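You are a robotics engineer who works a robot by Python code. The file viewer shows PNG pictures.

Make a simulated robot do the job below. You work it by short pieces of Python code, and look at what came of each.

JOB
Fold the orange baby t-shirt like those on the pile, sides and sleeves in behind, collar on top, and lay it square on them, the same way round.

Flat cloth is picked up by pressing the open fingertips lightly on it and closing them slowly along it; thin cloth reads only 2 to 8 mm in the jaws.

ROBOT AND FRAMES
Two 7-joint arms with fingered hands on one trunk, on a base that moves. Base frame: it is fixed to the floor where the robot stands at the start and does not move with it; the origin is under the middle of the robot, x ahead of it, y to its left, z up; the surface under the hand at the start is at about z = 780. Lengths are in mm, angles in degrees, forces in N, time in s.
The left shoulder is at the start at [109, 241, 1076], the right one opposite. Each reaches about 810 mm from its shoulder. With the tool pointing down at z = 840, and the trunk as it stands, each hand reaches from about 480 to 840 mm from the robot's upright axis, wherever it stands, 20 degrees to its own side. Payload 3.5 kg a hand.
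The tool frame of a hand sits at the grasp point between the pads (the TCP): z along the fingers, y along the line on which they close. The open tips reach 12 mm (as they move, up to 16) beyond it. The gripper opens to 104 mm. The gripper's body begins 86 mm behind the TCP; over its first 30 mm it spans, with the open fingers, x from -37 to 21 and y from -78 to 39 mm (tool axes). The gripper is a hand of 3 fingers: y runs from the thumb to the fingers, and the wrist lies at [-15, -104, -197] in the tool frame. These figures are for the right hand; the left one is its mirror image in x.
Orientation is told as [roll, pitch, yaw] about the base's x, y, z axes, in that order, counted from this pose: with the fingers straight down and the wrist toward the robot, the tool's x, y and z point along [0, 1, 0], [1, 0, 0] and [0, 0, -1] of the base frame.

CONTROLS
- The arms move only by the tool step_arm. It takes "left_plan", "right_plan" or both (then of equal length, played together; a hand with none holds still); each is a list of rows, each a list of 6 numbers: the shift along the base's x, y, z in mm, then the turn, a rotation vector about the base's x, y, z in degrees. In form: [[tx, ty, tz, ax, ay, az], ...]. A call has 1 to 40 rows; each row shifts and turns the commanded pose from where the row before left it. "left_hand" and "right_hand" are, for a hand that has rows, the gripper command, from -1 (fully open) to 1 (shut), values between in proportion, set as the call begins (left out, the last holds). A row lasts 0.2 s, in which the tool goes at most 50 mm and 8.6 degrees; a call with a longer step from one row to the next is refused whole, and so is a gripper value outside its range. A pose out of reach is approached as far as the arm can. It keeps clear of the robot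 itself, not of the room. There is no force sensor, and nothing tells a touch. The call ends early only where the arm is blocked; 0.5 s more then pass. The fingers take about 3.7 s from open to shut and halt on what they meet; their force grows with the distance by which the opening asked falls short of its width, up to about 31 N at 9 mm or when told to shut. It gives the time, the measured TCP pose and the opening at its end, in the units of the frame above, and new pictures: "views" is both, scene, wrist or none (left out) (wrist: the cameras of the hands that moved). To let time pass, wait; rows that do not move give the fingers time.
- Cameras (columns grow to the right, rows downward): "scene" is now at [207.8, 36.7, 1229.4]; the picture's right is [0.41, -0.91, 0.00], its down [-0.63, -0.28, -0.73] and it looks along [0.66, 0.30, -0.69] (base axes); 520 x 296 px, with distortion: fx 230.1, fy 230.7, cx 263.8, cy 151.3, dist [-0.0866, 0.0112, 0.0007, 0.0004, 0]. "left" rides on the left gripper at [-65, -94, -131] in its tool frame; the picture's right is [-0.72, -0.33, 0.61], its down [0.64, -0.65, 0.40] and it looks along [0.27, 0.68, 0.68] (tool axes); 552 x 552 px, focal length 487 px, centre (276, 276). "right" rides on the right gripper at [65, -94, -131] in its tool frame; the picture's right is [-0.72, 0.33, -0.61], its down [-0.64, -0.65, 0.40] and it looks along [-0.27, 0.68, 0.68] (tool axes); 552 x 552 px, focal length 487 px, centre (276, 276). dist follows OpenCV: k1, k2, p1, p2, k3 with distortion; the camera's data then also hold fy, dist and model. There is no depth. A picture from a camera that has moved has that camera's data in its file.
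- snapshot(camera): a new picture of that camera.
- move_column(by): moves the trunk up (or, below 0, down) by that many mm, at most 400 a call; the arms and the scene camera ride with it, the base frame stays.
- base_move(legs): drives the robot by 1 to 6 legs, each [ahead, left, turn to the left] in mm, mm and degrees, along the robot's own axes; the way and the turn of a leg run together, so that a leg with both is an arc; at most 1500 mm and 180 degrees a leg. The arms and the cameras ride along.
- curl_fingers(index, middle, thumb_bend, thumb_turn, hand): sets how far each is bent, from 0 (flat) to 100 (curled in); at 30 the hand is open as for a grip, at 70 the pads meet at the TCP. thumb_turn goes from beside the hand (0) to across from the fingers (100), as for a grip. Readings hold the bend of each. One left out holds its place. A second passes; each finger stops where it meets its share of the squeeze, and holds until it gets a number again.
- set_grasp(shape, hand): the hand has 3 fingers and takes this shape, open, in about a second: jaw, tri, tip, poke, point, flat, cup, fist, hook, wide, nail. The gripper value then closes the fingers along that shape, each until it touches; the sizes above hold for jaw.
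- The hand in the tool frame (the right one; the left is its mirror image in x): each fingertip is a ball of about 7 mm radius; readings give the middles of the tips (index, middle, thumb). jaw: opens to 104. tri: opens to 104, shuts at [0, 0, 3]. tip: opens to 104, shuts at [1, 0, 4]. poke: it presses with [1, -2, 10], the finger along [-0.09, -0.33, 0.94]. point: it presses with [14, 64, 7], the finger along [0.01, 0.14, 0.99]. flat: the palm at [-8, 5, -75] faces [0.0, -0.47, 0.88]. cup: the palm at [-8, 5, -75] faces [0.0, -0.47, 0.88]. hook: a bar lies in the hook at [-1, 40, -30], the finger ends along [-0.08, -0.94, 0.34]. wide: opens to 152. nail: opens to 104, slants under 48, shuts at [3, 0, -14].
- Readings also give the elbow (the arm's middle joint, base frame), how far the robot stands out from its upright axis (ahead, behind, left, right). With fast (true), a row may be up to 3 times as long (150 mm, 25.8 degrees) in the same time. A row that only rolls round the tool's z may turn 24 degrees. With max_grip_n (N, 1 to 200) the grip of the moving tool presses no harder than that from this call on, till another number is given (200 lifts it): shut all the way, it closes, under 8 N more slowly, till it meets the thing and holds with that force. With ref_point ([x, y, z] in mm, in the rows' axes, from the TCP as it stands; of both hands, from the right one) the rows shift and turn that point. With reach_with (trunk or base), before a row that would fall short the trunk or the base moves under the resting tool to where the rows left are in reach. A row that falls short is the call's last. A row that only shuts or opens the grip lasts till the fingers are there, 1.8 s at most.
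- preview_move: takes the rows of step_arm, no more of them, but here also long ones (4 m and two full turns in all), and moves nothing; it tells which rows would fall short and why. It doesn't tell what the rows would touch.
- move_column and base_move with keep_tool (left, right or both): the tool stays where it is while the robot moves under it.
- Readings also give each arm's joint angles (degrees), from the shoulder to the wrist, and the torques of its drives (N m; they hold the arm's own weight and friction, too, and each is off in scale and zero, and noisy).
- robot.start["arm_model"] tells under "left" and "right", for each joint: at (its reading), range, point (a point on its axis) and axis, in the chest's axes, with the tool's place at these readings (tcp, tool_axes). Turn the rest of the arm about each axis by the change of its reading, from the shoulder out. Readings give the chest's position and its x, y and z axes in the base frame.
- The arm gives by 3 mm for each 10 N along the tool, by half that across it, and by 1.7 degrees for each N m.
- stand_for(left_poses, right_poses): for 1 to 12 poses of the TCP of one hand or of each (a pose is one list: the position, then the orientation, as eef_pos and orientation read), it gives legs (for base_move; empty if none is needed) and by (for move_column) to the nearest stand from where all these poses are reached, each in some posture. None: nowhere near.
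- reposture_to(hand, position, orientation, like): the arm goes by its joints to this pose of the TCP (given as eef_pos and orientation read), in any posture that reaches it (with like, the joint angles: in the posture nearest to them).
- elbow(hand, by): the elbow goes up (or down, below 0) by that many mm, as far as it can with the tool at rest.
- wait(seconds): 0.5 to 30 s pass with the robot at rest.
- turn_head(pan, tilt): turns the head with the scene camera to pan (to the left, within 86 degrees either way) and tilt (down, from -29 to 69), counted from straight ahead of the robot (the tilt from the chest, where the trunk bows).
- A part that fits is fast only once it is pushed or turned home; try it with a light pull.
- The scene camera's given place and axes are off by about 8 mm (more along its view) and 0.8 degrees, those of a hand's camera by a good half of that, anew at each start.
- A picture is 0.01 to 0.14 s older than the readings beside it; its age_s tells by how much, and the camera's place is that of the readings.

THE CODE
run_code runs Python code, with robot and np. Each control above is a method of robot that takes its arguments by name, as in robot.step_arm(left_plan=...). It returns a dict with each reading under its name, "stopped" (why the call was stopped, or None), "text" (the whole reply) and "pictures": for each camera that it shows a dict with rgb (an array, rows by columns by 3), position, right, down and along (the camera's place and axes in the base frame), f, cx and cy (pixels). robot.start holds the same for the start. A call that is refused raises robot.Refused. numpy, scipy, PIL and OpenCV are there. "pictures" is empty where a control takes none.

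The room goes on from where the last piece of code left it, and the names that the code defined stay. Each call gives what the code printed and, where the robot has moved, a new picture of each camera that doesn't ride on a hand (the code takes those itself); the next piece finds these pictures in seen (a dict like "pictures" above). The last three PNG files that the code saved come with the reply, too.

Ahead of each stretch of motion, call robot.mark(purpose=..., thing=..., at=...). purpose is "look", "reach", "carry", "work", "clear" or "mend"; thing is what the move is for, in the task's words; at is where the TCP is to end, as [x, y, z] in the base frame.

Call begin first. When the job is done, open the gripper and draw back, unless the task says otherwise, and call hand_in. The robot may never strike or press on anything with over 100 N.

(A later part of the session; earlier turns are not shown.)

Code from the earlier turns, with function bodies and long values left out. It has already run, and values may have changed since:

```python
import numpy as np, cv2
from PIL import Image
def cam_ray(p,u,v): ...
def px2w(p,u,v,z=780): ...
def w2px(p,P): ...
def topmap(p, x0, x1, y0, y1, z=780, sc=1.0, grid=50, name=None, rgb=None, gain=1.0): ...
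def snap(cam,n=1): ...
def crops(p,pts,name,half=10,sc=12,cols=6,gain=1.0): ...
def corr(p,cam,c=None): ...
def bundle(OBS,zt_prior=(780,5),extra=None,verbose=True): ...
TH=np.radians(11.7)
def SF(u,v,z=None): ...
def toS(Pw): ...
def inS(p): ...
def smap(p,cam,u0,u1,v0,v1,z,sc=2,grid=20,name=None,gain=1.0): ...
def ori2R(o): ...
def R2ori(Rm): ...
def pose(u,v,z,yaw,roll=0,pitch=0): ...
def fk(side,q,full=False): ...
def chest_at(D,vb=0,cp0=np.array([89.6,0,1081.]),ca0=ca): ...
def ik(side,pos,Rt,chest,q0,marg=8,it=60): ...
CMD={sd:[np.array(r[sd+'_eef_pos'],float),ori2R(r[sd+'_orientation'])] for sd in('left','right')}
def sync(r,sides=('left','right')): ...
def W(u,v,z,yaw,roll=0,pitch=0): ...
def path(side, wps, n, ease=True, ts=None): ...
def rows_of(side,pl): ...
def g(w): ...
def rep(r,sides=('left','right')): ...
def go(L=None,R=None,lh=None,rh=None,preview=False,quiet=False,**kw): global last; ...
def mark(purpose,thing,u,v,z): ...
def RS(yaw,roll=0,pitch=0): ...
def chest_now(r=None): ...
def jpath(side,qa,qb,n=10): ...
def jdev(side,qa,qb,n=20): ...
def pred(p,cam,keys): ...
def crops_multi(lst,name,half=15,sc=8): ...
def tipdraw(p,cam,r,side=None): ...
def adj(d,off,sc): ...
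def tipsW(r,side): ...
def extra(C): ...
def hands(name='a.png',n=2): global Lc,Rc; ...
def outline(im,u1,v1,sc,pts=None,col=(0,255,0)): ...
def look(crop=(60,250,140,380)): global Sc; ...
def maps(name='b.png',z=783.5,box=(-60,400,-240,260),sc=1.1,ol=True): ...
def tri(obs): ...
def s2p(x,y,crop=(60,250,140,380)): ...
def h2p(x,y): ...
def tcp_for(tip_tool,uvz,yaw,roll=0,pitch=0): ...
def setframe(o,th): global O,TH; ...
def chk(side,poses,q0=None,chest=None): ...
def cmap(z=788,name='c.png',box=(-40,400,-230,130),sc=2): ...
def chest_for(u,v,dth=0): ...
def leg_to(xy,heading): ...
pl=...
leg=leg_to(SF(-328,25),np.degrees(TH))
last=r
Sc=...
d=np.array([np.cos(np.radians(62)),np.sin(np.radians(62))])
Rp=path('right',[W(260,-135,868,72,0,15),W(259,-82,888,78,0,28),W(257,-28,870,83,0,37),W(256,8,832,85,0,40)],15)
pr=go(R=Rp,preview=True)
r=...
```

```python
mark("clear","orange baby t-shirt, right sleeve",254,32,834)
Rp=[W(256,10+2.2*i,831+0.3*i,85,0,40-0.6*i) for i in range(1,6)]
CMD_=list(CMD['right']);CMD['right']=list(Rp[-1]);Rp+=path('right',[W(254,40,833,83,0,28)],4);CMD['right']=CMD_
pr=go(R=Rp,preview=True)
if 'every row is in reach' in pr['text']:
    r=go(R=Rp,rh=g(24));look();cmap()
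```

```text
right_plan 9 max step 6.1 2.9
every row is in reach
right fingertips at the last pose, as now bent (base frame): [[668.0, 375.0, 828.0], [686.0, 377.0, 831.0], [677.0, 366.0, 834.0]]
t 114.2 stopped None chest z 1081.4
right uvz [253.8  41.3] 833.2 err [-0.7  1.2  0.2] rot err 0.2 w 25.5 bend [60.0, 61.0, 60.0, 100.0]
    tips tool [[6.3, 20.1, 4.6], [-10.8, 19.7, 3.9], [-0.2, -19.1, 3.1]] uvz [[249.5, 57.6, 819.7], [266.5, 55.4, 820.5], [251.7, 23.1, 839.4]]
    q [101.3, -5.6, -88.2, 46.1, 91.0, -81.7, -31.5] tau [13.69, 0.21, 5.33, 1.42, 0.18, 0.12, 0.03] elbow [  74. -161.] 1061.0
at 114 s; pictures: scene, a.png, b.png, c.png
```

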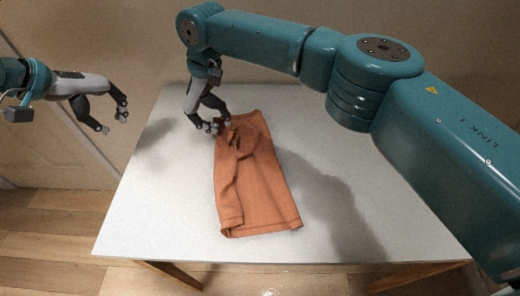

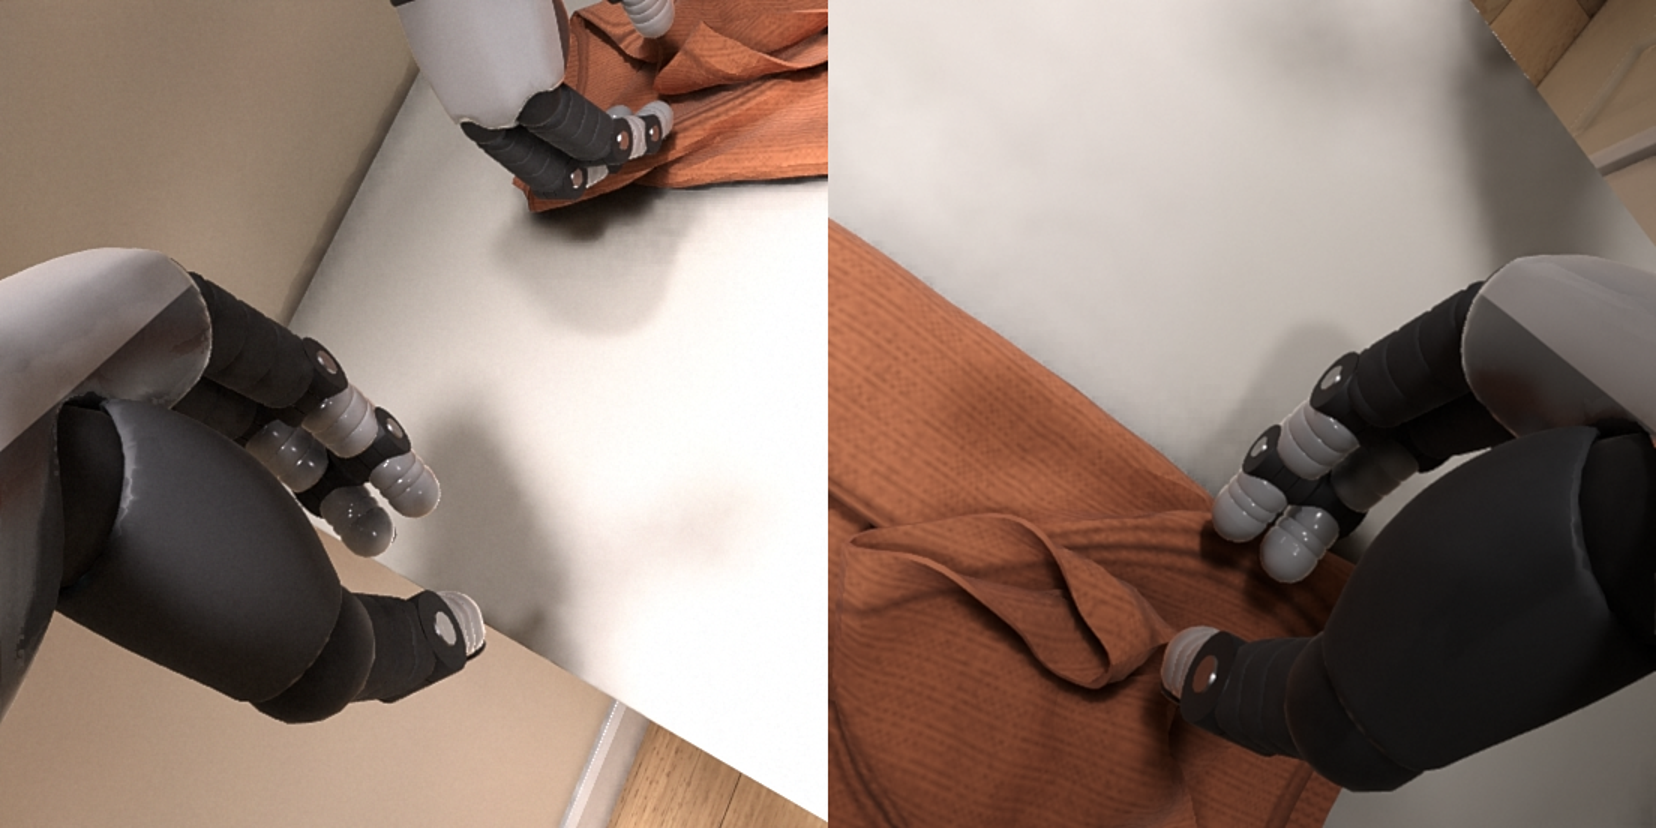

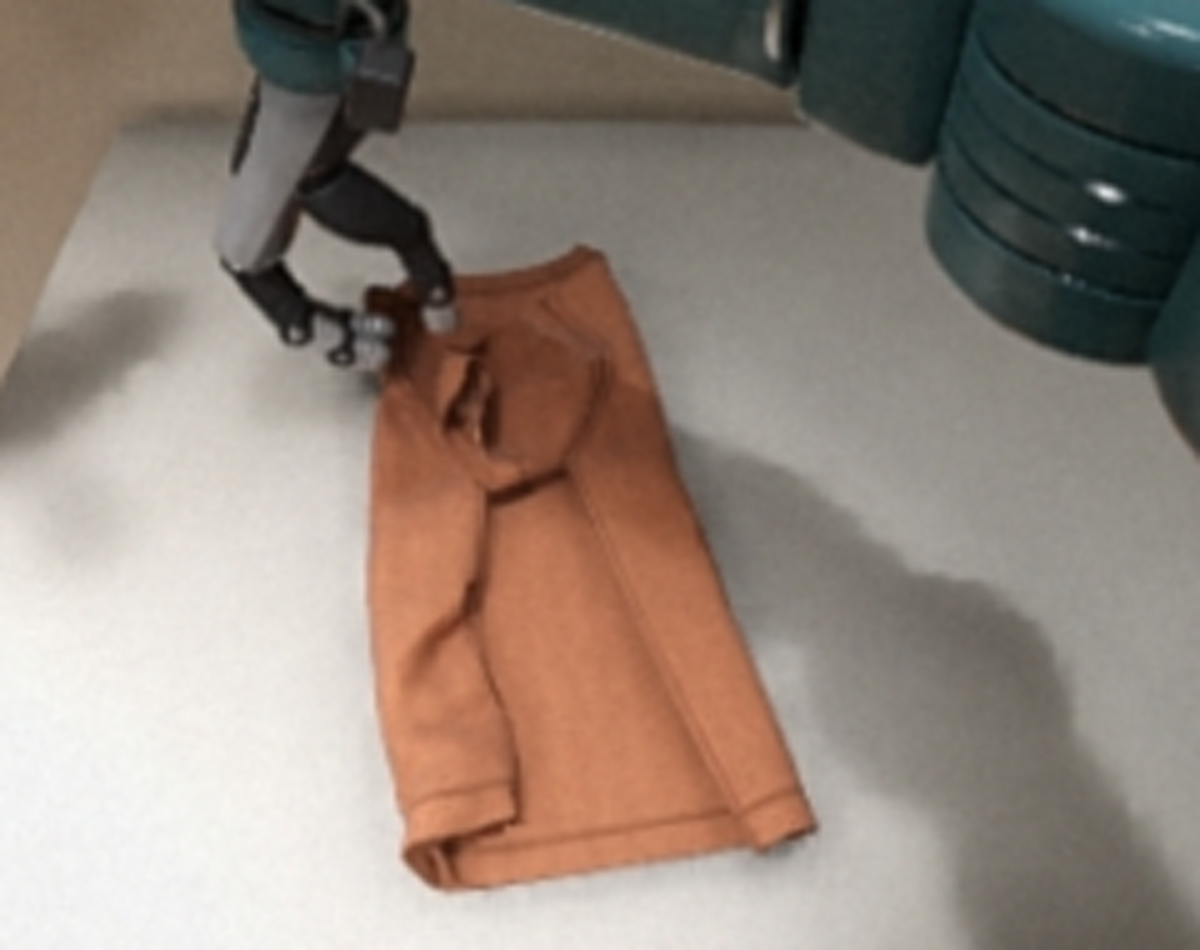

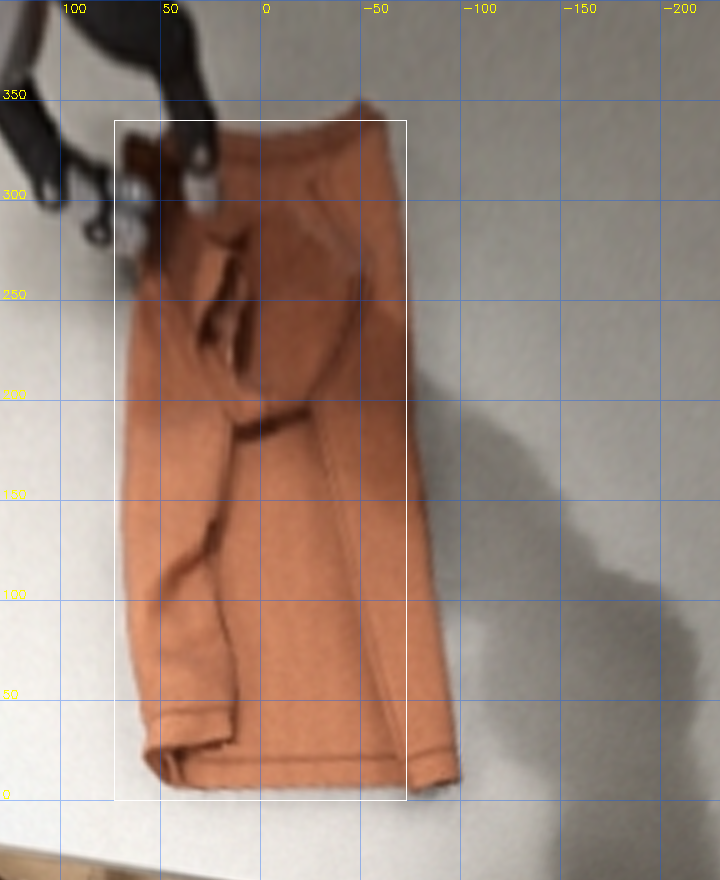

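```python
Image.fromarray(np.hstack([cv2.resize(Lc['rgb'][0:160,392:552],None,fx=5,fy=5,interpolation=cv2.INTER_CUBIC),cv2.resize(Sc['rgb'][115:168,215:268],(800,800),interpolation=cv2.INTER_CUBIC)])).save('a.png')
print('top corner',tri([(Rc,'right',h2p(1095,688)),(Lc,'left',h2p(690,27))]))
print('kink',tri([(Rc,'right',h2p(1170,632)),(Lc,'left',h2p(657,88))]))
print('low corner',tri([(Rc,'right',h2p(848,543)),(Sc,'scene',s2p(487,462))]))
print('mid edge',tri([(Rc,'right',h2p(1030,522)),(Lc,'left',h2p(765,62))]))
```

```text
top corner (array([246. ,   8.4, 817.3]), [3.2, 3.2])
kink (array([259.9,  26.7, 806.6]), [3.4, 3.4])
low corner (array([180.7,  11.1, 818.9]), [0.1, 0.1])
mid edge (array([213.1,  33.2, 813.2]), [2.8, 2.8])
at 114 s; pictures: a.png
```

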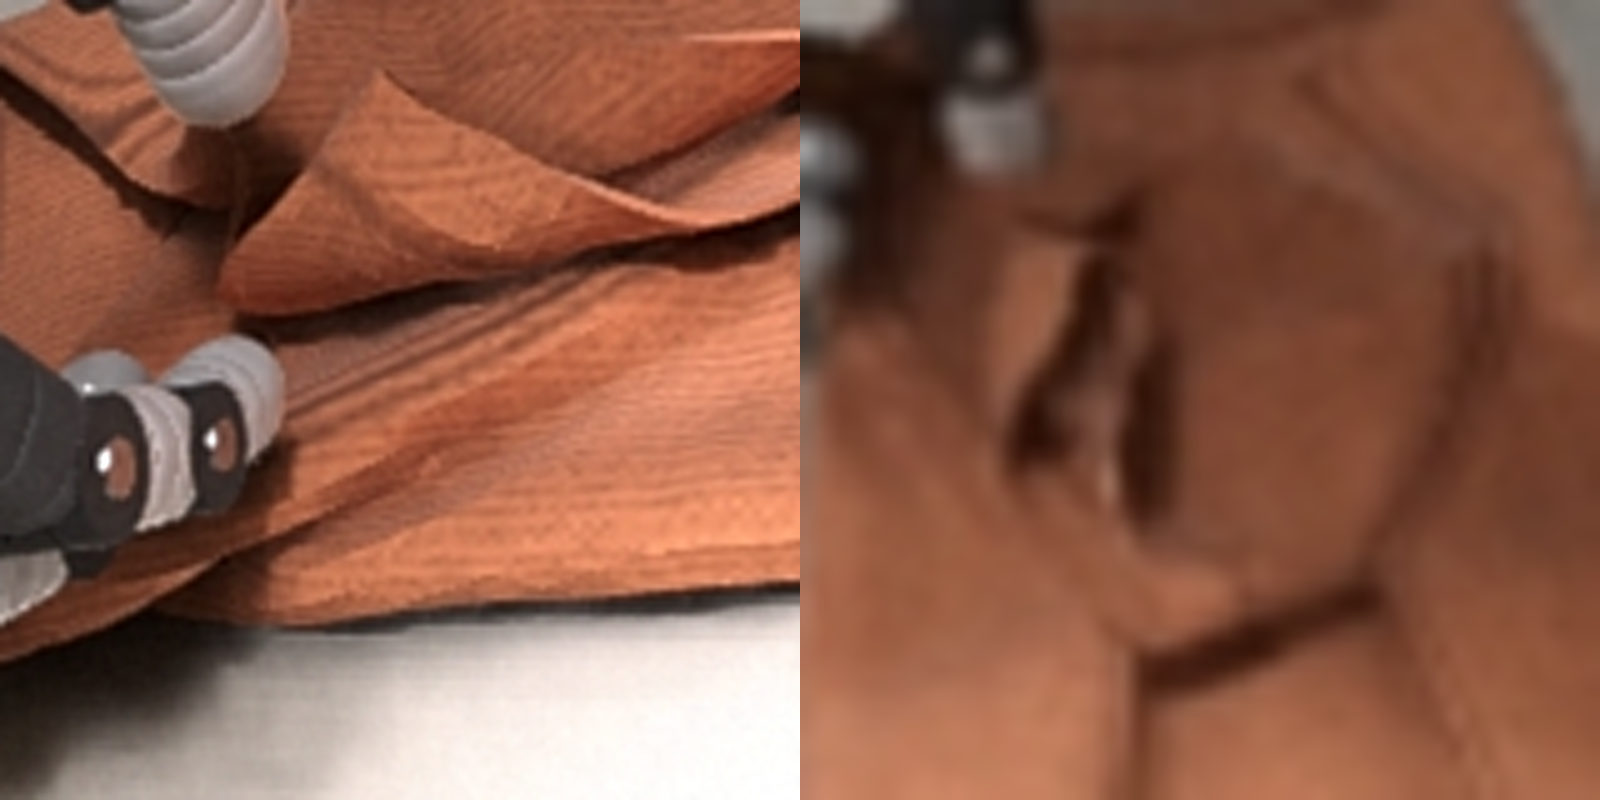

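```python
mark("work","orange baby t-shirt, stroke right cuff flat",238,40,817)
Rp=path('right',[W(249,15,850,84,0,18),W(241,-28,828,85,0,6),W(239,-22,816,85,0,4),W(238,35,815,85,0,2),W(232,50,828,85,0,2)],20,ts=[0.22,0.42,0.52,0.88,1])
pr=go(R=Rp,preview=True)
if 'every row is in reach' in pr['text']:
    r=go(R=Rp,quiet=True)
    mark("reach","orange baby t-shirt, right hem corner",35,-70,845)
    Rp=path('right',[W(195,35,865,85,0,5),W(35,-70,845,88,0,15)],11)
    r=go(R=Rp,rh=g(30));look();cmap()
```

```text
right_plan 20 max step 19.6 3.9
every row is in reach
right fingertips at the last pose, as now bent (base frame): [[639.0, 395.0, 823.0], [656.0, 399.0, 823.0], [656.0, 358.0, 825.0]]
t 121.1 stopped None chest z 1082.0
right uvz [ 35.1 -68.6] 845.0 err [-0.4  1.3  0. ] rot err 0.2 w 30.0 bend [59.0, 58.0, 58.0, 100.0]
    tips tool [[6.6, 20.4, 4.3], [-11.6, 21.9, 3.1], [-0.7, -22.6, 3.8]] uvz [[29.2, -49.8, 835.6], [47.5, -48.7, 836.4], [34.9, -91.5, 847.1]]
    q [97.8, 41.6, -86.3, 132.0, 84.9, -70.7, 2.4] tau [10.04, 0.1, 6.44, 0.85, 0.22, 0.28, -0.1] elbow [  20. -398.] 1051.0
at 121 s; pictures: scene, a.png, b.png, c.png
```

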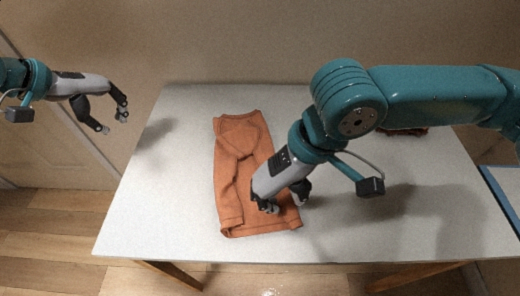

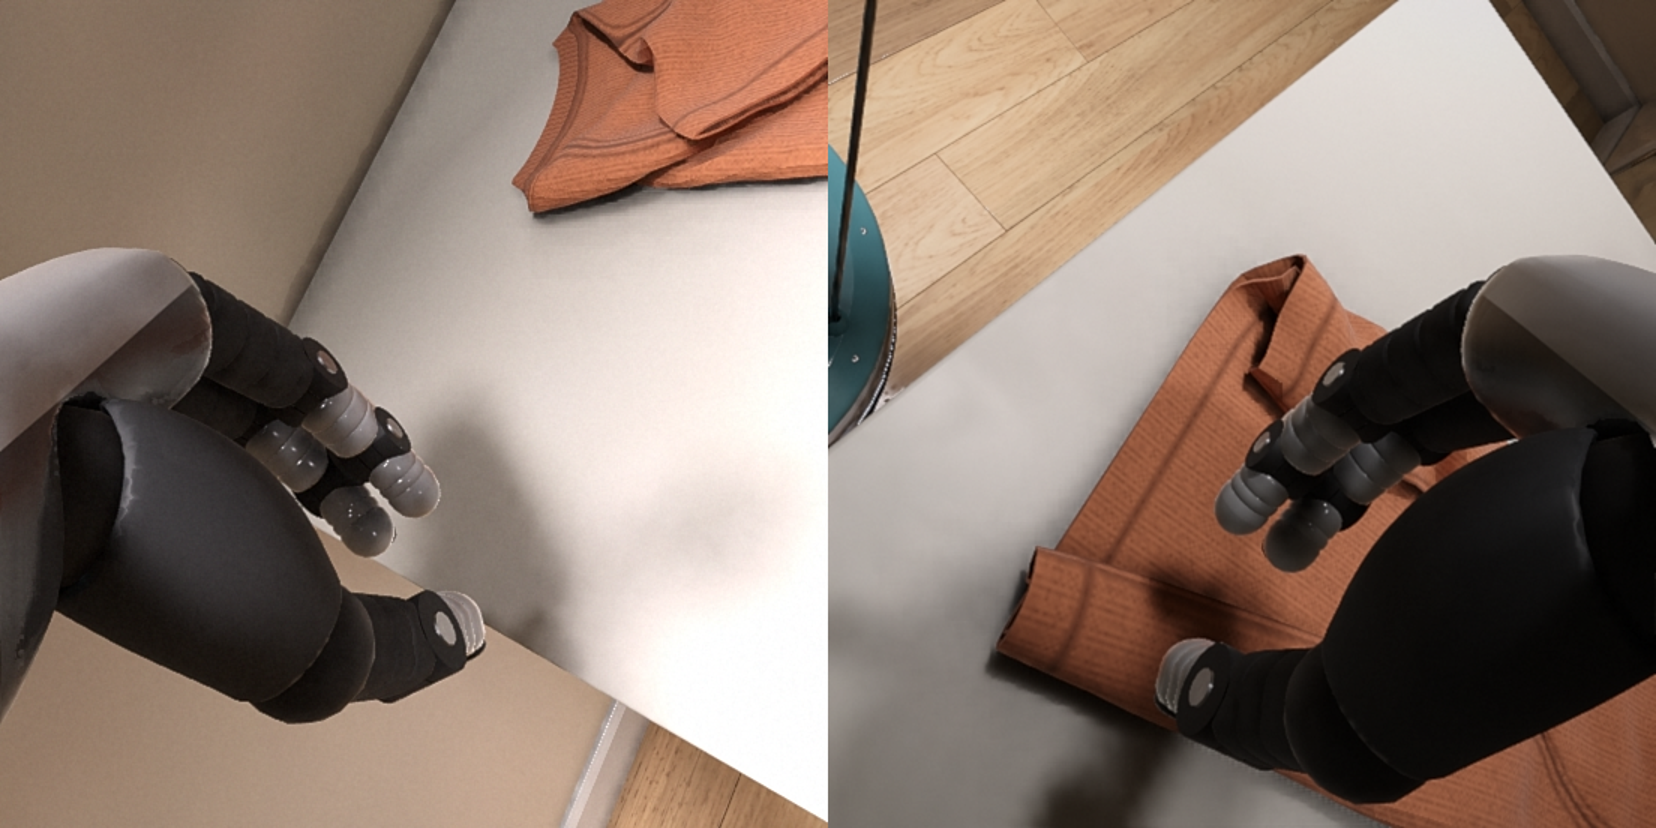

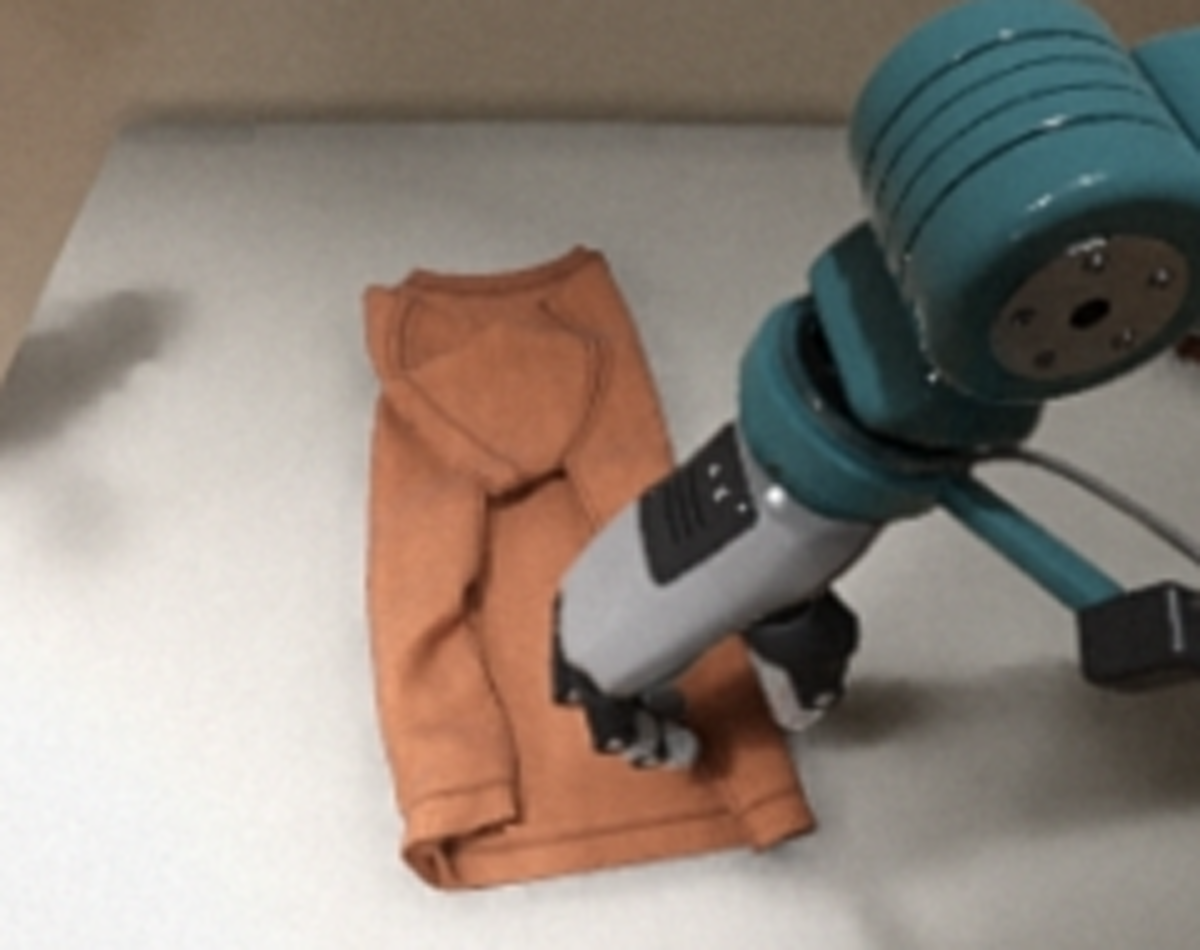

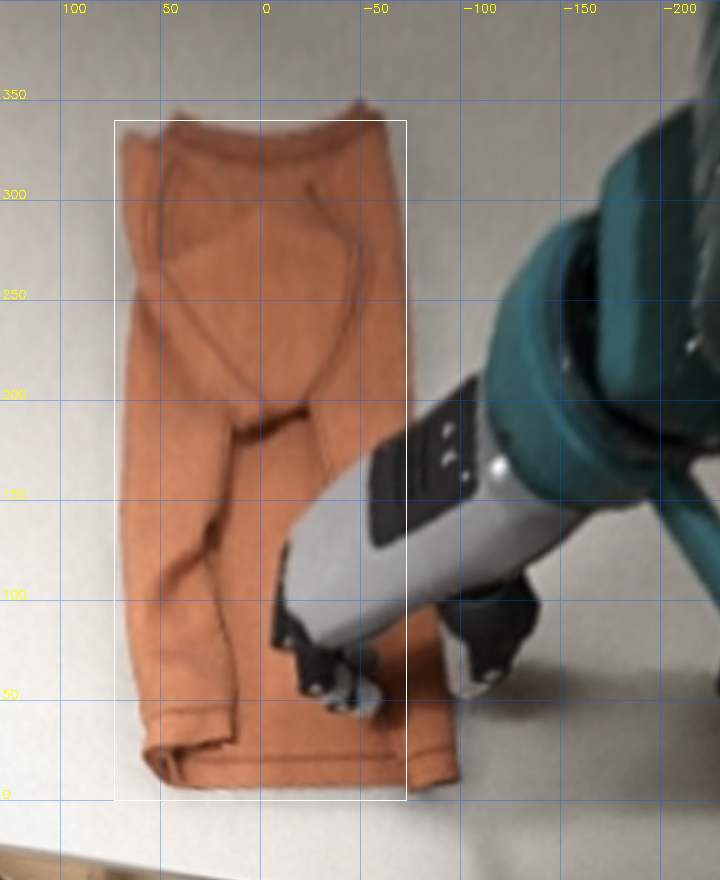

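```python
print('corner',tri([(Rc,'right',h2p(1035,547)),(Sc,'scene',s2p(760,853))]))
print('fold',tri([(Rc,'right',h2p(998,648)),(Sc,'scene',s2p(818,828))]))
print('stitch edge',tri([(Rc,'right',h2p(1098,562)),(Sc,'scene',s2p(740,815))]))
print('left hem corner',tri([(Rc,'right',h2p(1250,373)),(Sc,'scene',s2p(518,822))]))
print('left hem fold',tri([(Rc,'right',h2p(1303,256)),(Sc,'scene',s2p(403,850))]))
for xy in[(1098,562),(1180,586),(1300,625)]:
    print(xy,[(z,toS(px2w(corr(Rc,'right'),*h2p(*xy),z)).round(0).tolist()) for z in(785,790,795,800,805)])
Image.fromarray(cv2.resize(Rc['rgb'][300:500,80:340],None,fx=5,fy=5,interpolation=cv2.INTER_CUBIC)).save('a.png')
```

```text
corner (array([  1.8, -74.7, 795.2]), [0.4, 0.4])
fold (array([  9.7, -99.8, 789.7]), [0.5, 0.5])
stitch edge (array([ 16.6, -69.6, 799.4]), [1.2, 1.2])
left hem corner (array([ 28.7,  13.7, 791.2]), [0.8, 0.8])
left hem fold (array([ 19. ,  56.2, 804.3]), [0.8, 0.8])
(1098, 562) [(785, [22.0, -66.0]), (790, [20.0, -67.0]), (795, [19.0, -68.0]), (800, [18.0, -69.0]), (805, [16.0, -71.0])]
(1180, 586) [(785, [48.0, -57.0]), (790, [46.0, -59.0]), (795, [44.0, -60.0]), (800, [42.0, -62.0]), (805, [40.0, -63.0])]
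(1300, 625) [(785, [92.0, -44.0]), (790, [89.0, -46.0]), (795, [86.0, -48.0]), (800, [83.0, -50.0]), (805, [80.0, -51.0])]
at 121 s; pictures: a.png
```

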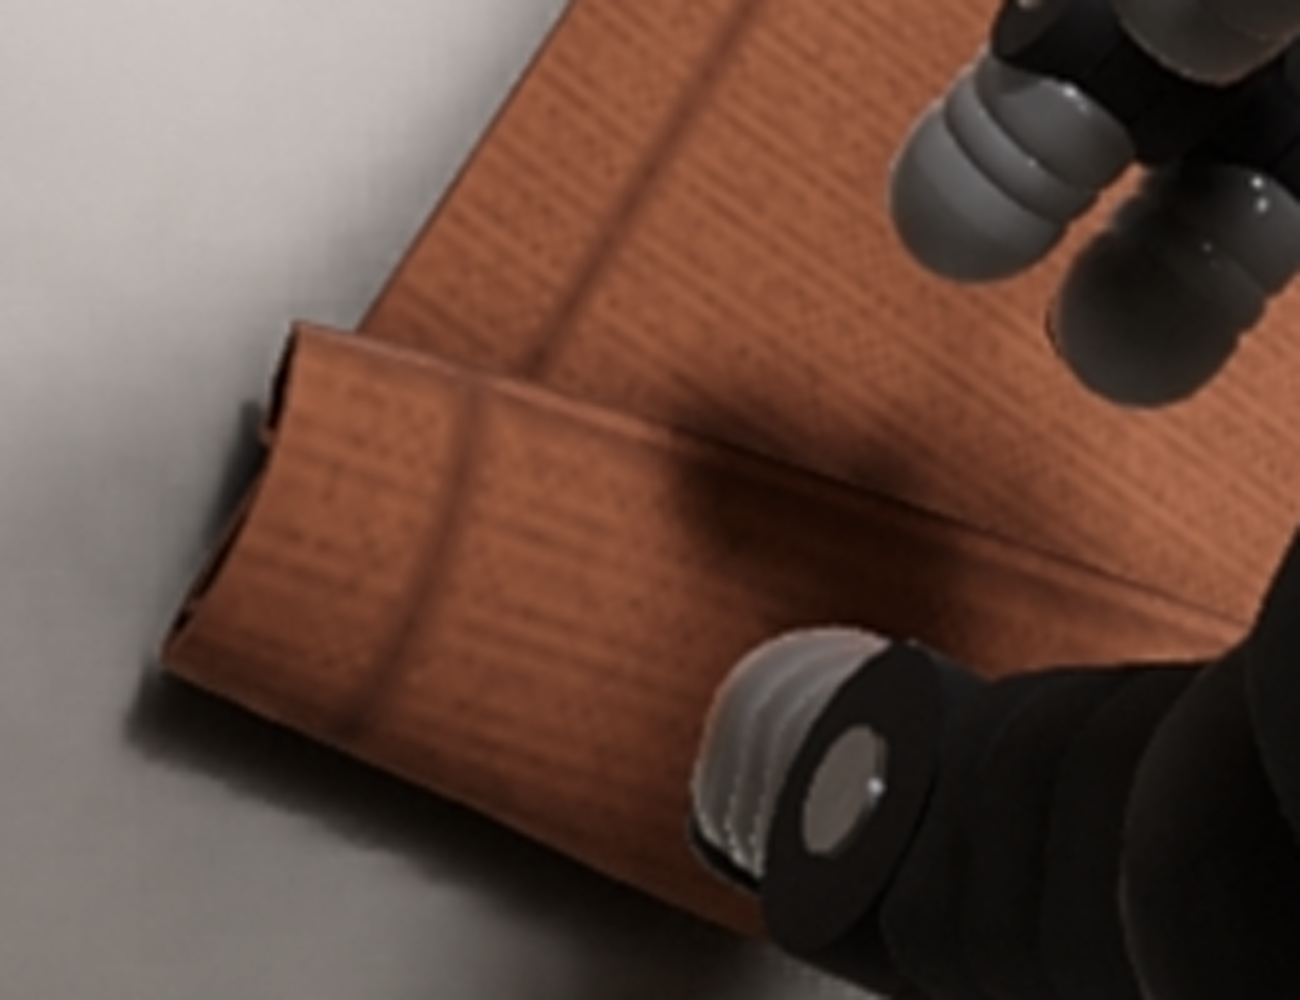

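```python
fR=[-2,21,4]
mark("reach","orange baby t-shirt, right hem corner",24,-75,798)
Rp=path('right',[tcp_for(fR,(21,-46,800),97,0,34),tcp_for(fR,(23,-56,792.3),98,0,37),tcp_for(fR,(25,-73,792),98,0,37)],11,ts=[0.55,0.72,1])
pr=go(R=Rp,preview=True)
if 'every row is in reach' in pr['text']:
    r=go(R=Rp);hands('c.png')
```

```text
right_plan 11 max step 9.0 4.6
every row is in reach
right fingertips at the last pose, as now bent (base frame): [[495.0, 185.0, 792.0], [509.0, 194.0, 791.0], [517.0, 158.0, 819.0]]
t 123.6 stopped None chest z 1082.0
right uvz [ 25. -86.] 807.3 err [-0.6  1.4 -0.5] rot err 0.2 w 30.0 bend [59.0, 58.0, 58.0, 100.0]
    tips tool [[6.6, 20.4, 4.3], [-11.6, 21.9, 3.1], [-0.7, -22.6, 3.8]] uvz [[16.6, -73.3, 791.6], [34.3, -68.9, 791.7], [28.5, -106.0, 817.8]]
    q [100.2, 26.3, -96.5, 126.6, 82.0, -85.4, 2.9] tau [10.12, 0.18, 6.56, 2.02, 0.03, -0.07, 0.01] elbow [  59. -327.] 1053.0
at 124 s; pictures: scene, c.png
```

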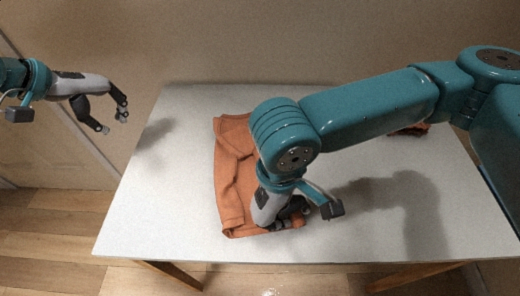

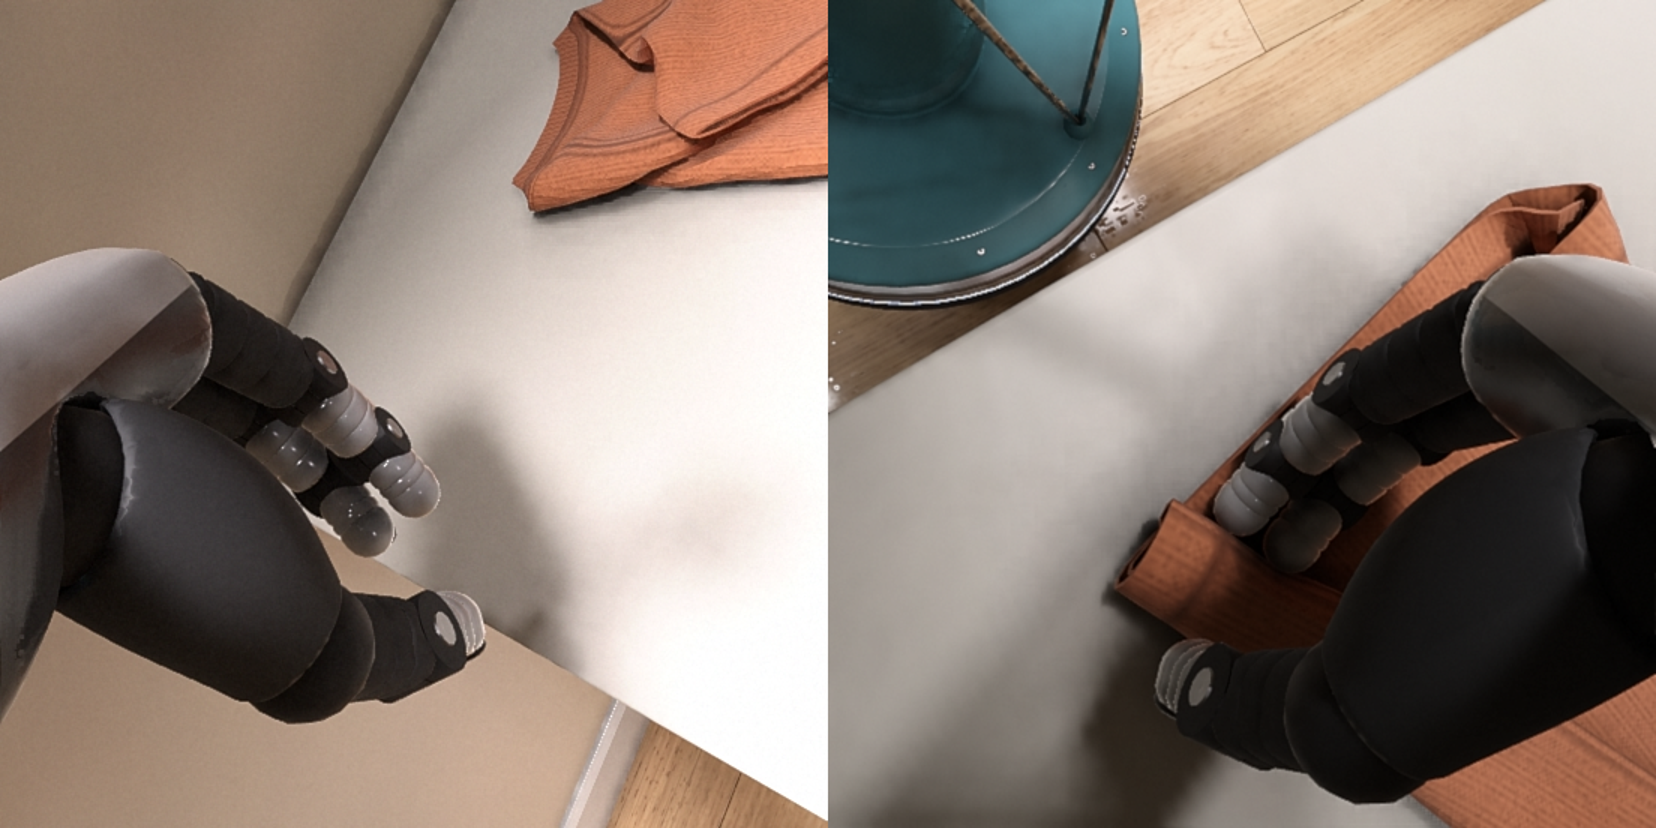

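```python
Rp=path('right',[tcp_for(fR,(25,-77,803),98,0,20)],5)
r=go(R=Rp);hands('c.png')
Image.fromarray(cv2.resize(Rc['rgb'][280:480,140:400],None,fx=4,fy=4,interpolation=cv2.INTER_CUBIC)).save('a.png')
```

```text
t 125.2 stopped None chest z 1081.9
right uvz [ 26.3 -93.9] 814.0 err [0.1 1.8 0.1] rot err 0.2 w 30.0 bend [59.0, 58.0, 58.0, 100.0]
    tips tool [[6.6, 20.4, 4.3], [-11.6, 21.9, 3.1], [-0.7, -22.6, 3.8]] uvz [[17.3, -77.3, 803.0], [35.1, -73.0, 803.5], [30.1, -116.1, 818.2]]
    q [96.0, 42.2, -90.5, 132.0, 83.8, -72.9, -8.4] tau [9.71, -0.17, 5.6, 1.0, 0.22, 0.26, 0.0] elbow [  17. -401.] 1041.0
at 125 s; pictures: scene, c.png, a.png
```

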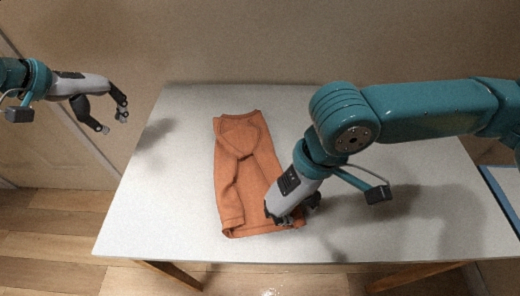

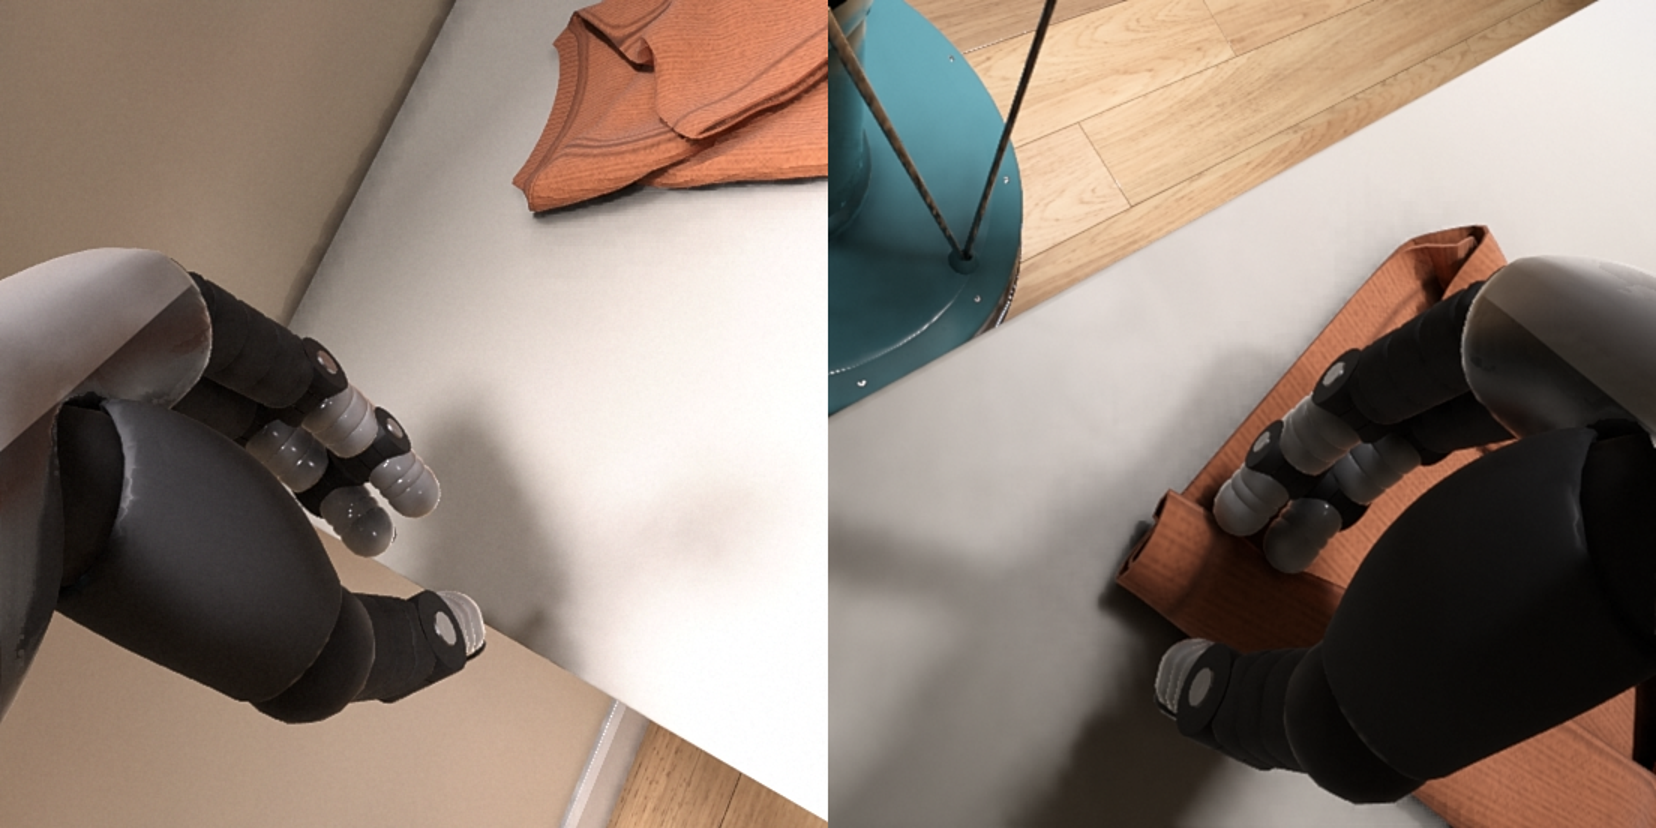

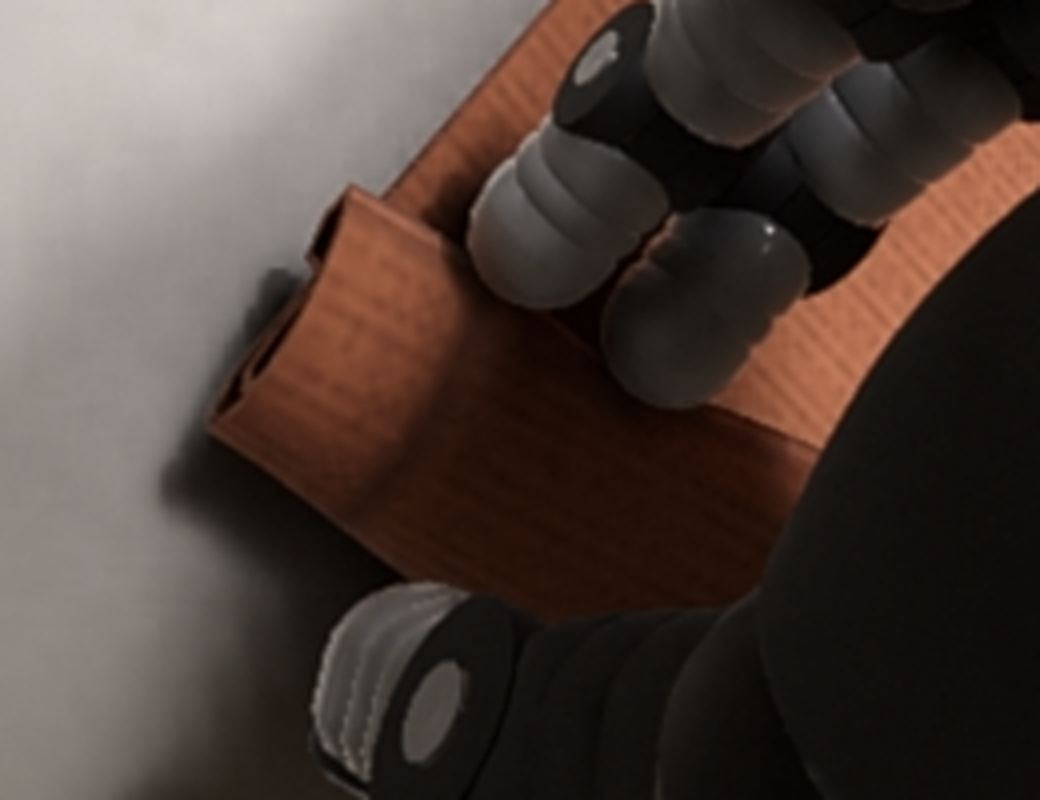

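```python
mark("work","orange baby t-shirt, fold right side in",25,-62,807)
Rp=path('right',[tcp_for(fR,(26,-86,808),98,0,20),tcp_for(fR,(26,-89,801),98,0,20),tcp_for(fR,(25,-68,797.5),96,0,20),tcp_for(fR,(25,-46,796),94,0,20)],14,ts=[0.2,0.36,0.68,1])
r=go(R=Rp);hands('c.png');Sc=snap('scene',3);cmap(name='a.png')
```

```text
t 128.2 stopped None chest z 1080.2
right uvz [ 24.7 -63.2] 806.5 err [-0.   1.3 -0.4] rot err 0.4 w 30.0 bend [59.0, 58.0, 58.0, 100.0]
    tips tool [[6.6, 20.4, 4.3], [-11.6, 21.9, 3.1], [-0.7, -22.6, 3.8]] uvz [[16.9, -46.1, 795.5], [34.9, -43.0, 796.0], [27.0, -85.7, 810.7]]
    q [96.1, 35.8, -91.9, 130.0, 80.5, -72.3, 0.6] tau [9.46, -0.02, 6.52, 1.61, 0.05, 0.16, -0.04] elbow [  36. -371.] 1036.0
at 128 s; pictures: scene, c.png, a.png
```

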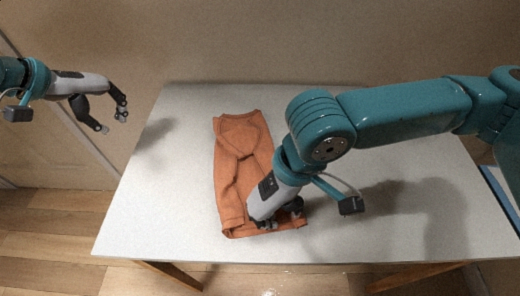

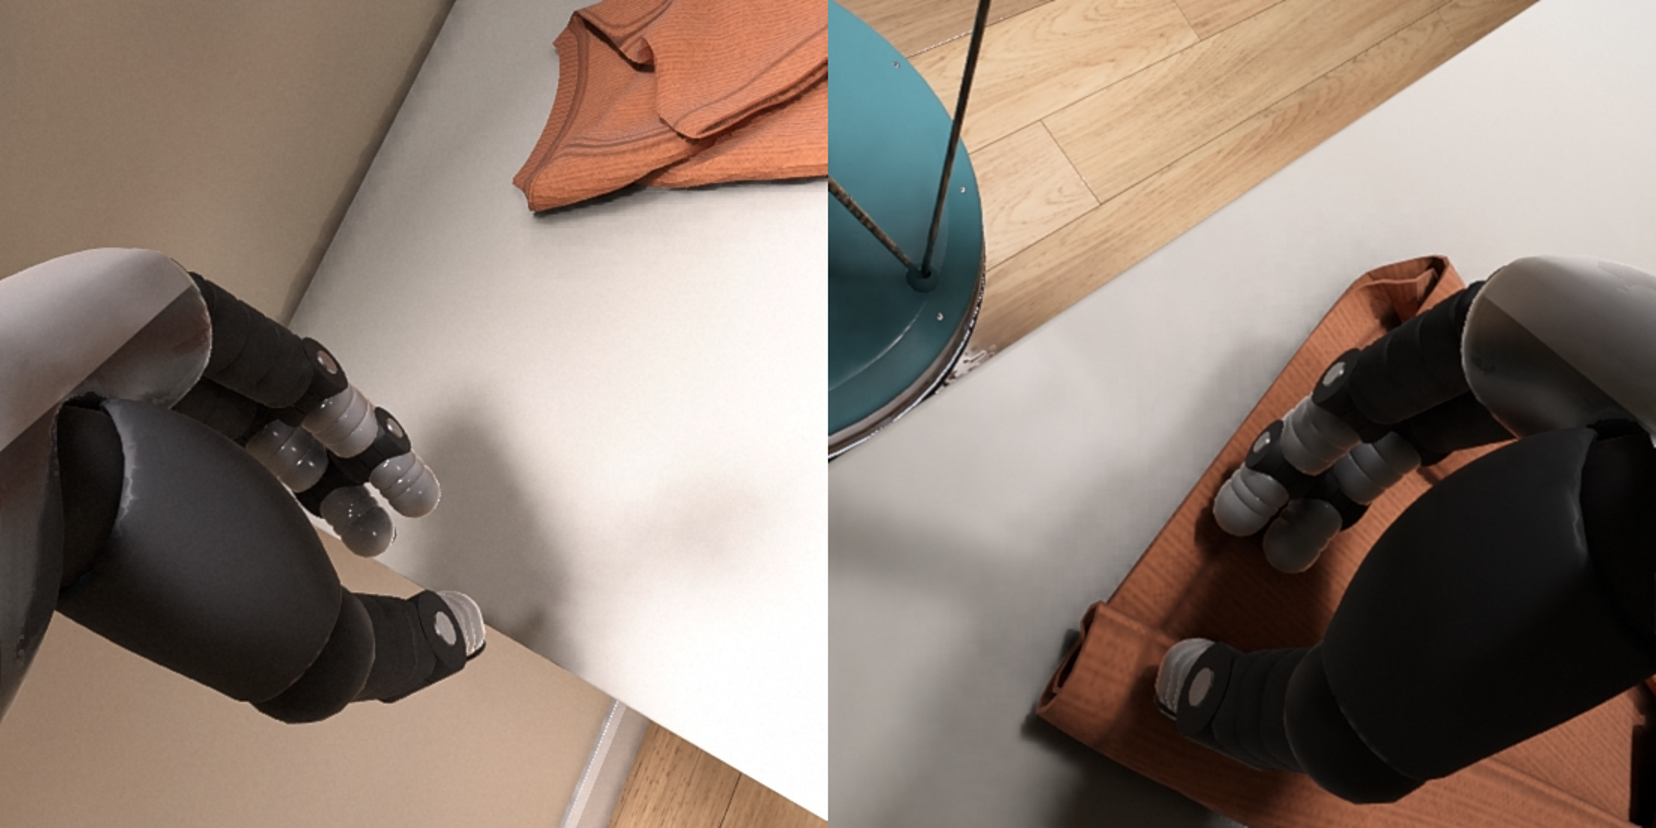

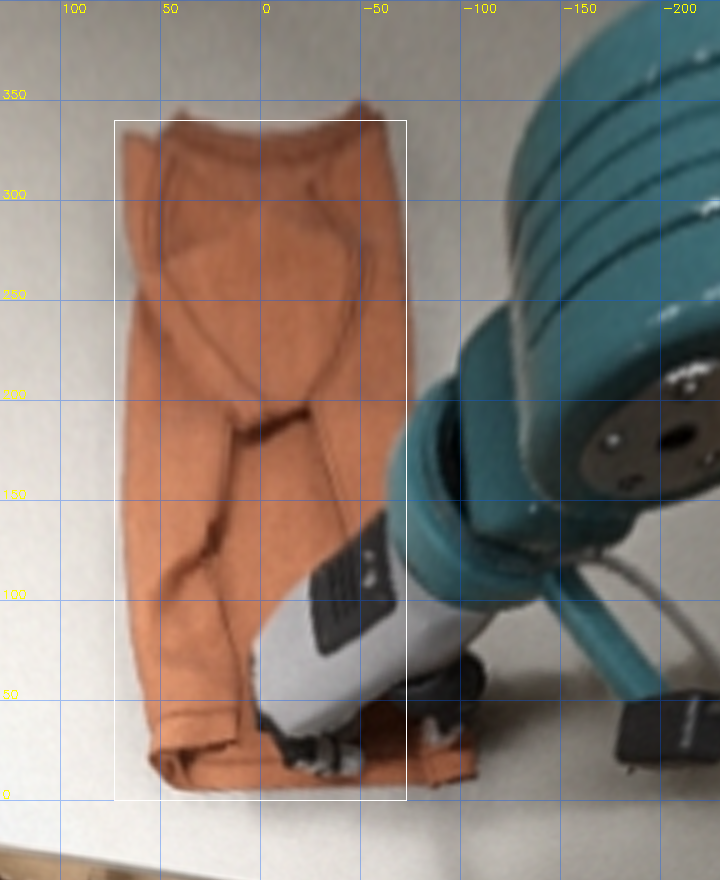

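```python
mark("mend","orange baby t-shirt, right hem corner",24,-77,795)
Rp=path('right',[W(24,-74,812,96,0,8),W(23,-77,795.2,97,0,1)],8)
r=go(R=Rp);hands('c.png')
Image.fromarray(cv2.resize(Rc['rgb'][300:520,140:400],None,fx=4,fy=4,interpolation=cv2.INTER_CUBIC)).save('a.png')
```

```text
t 130.2 stopped None chest z 1080.2
right uvz [ 22.9 -75.3] 794.7 err [-0.7  1.6 -0.5] rot err 0.1 w 30.0 bend [59.0, 58.0, 58.0, 100.0]
    tips tool [[6.6, 20.4, 4.3], [-11.6, 21.9, 3.1], [-0.7, -22.6, 3.8]] uvz [[13.8, -55.9, 790.0], [31.7, -52.2, 791.2], [26.4, -97.7, 791.3]]
    q [86.0, 52.9, -88.0, 132.2, 86.0, -54.0, -22.1] tau [7.76, 1.31, 6.34, 2.49, 0.19, 0.5, -0.06] elbow [ -28. -442.] 1011.0
at 130 s; pictures: scene, c.png, a.png
```

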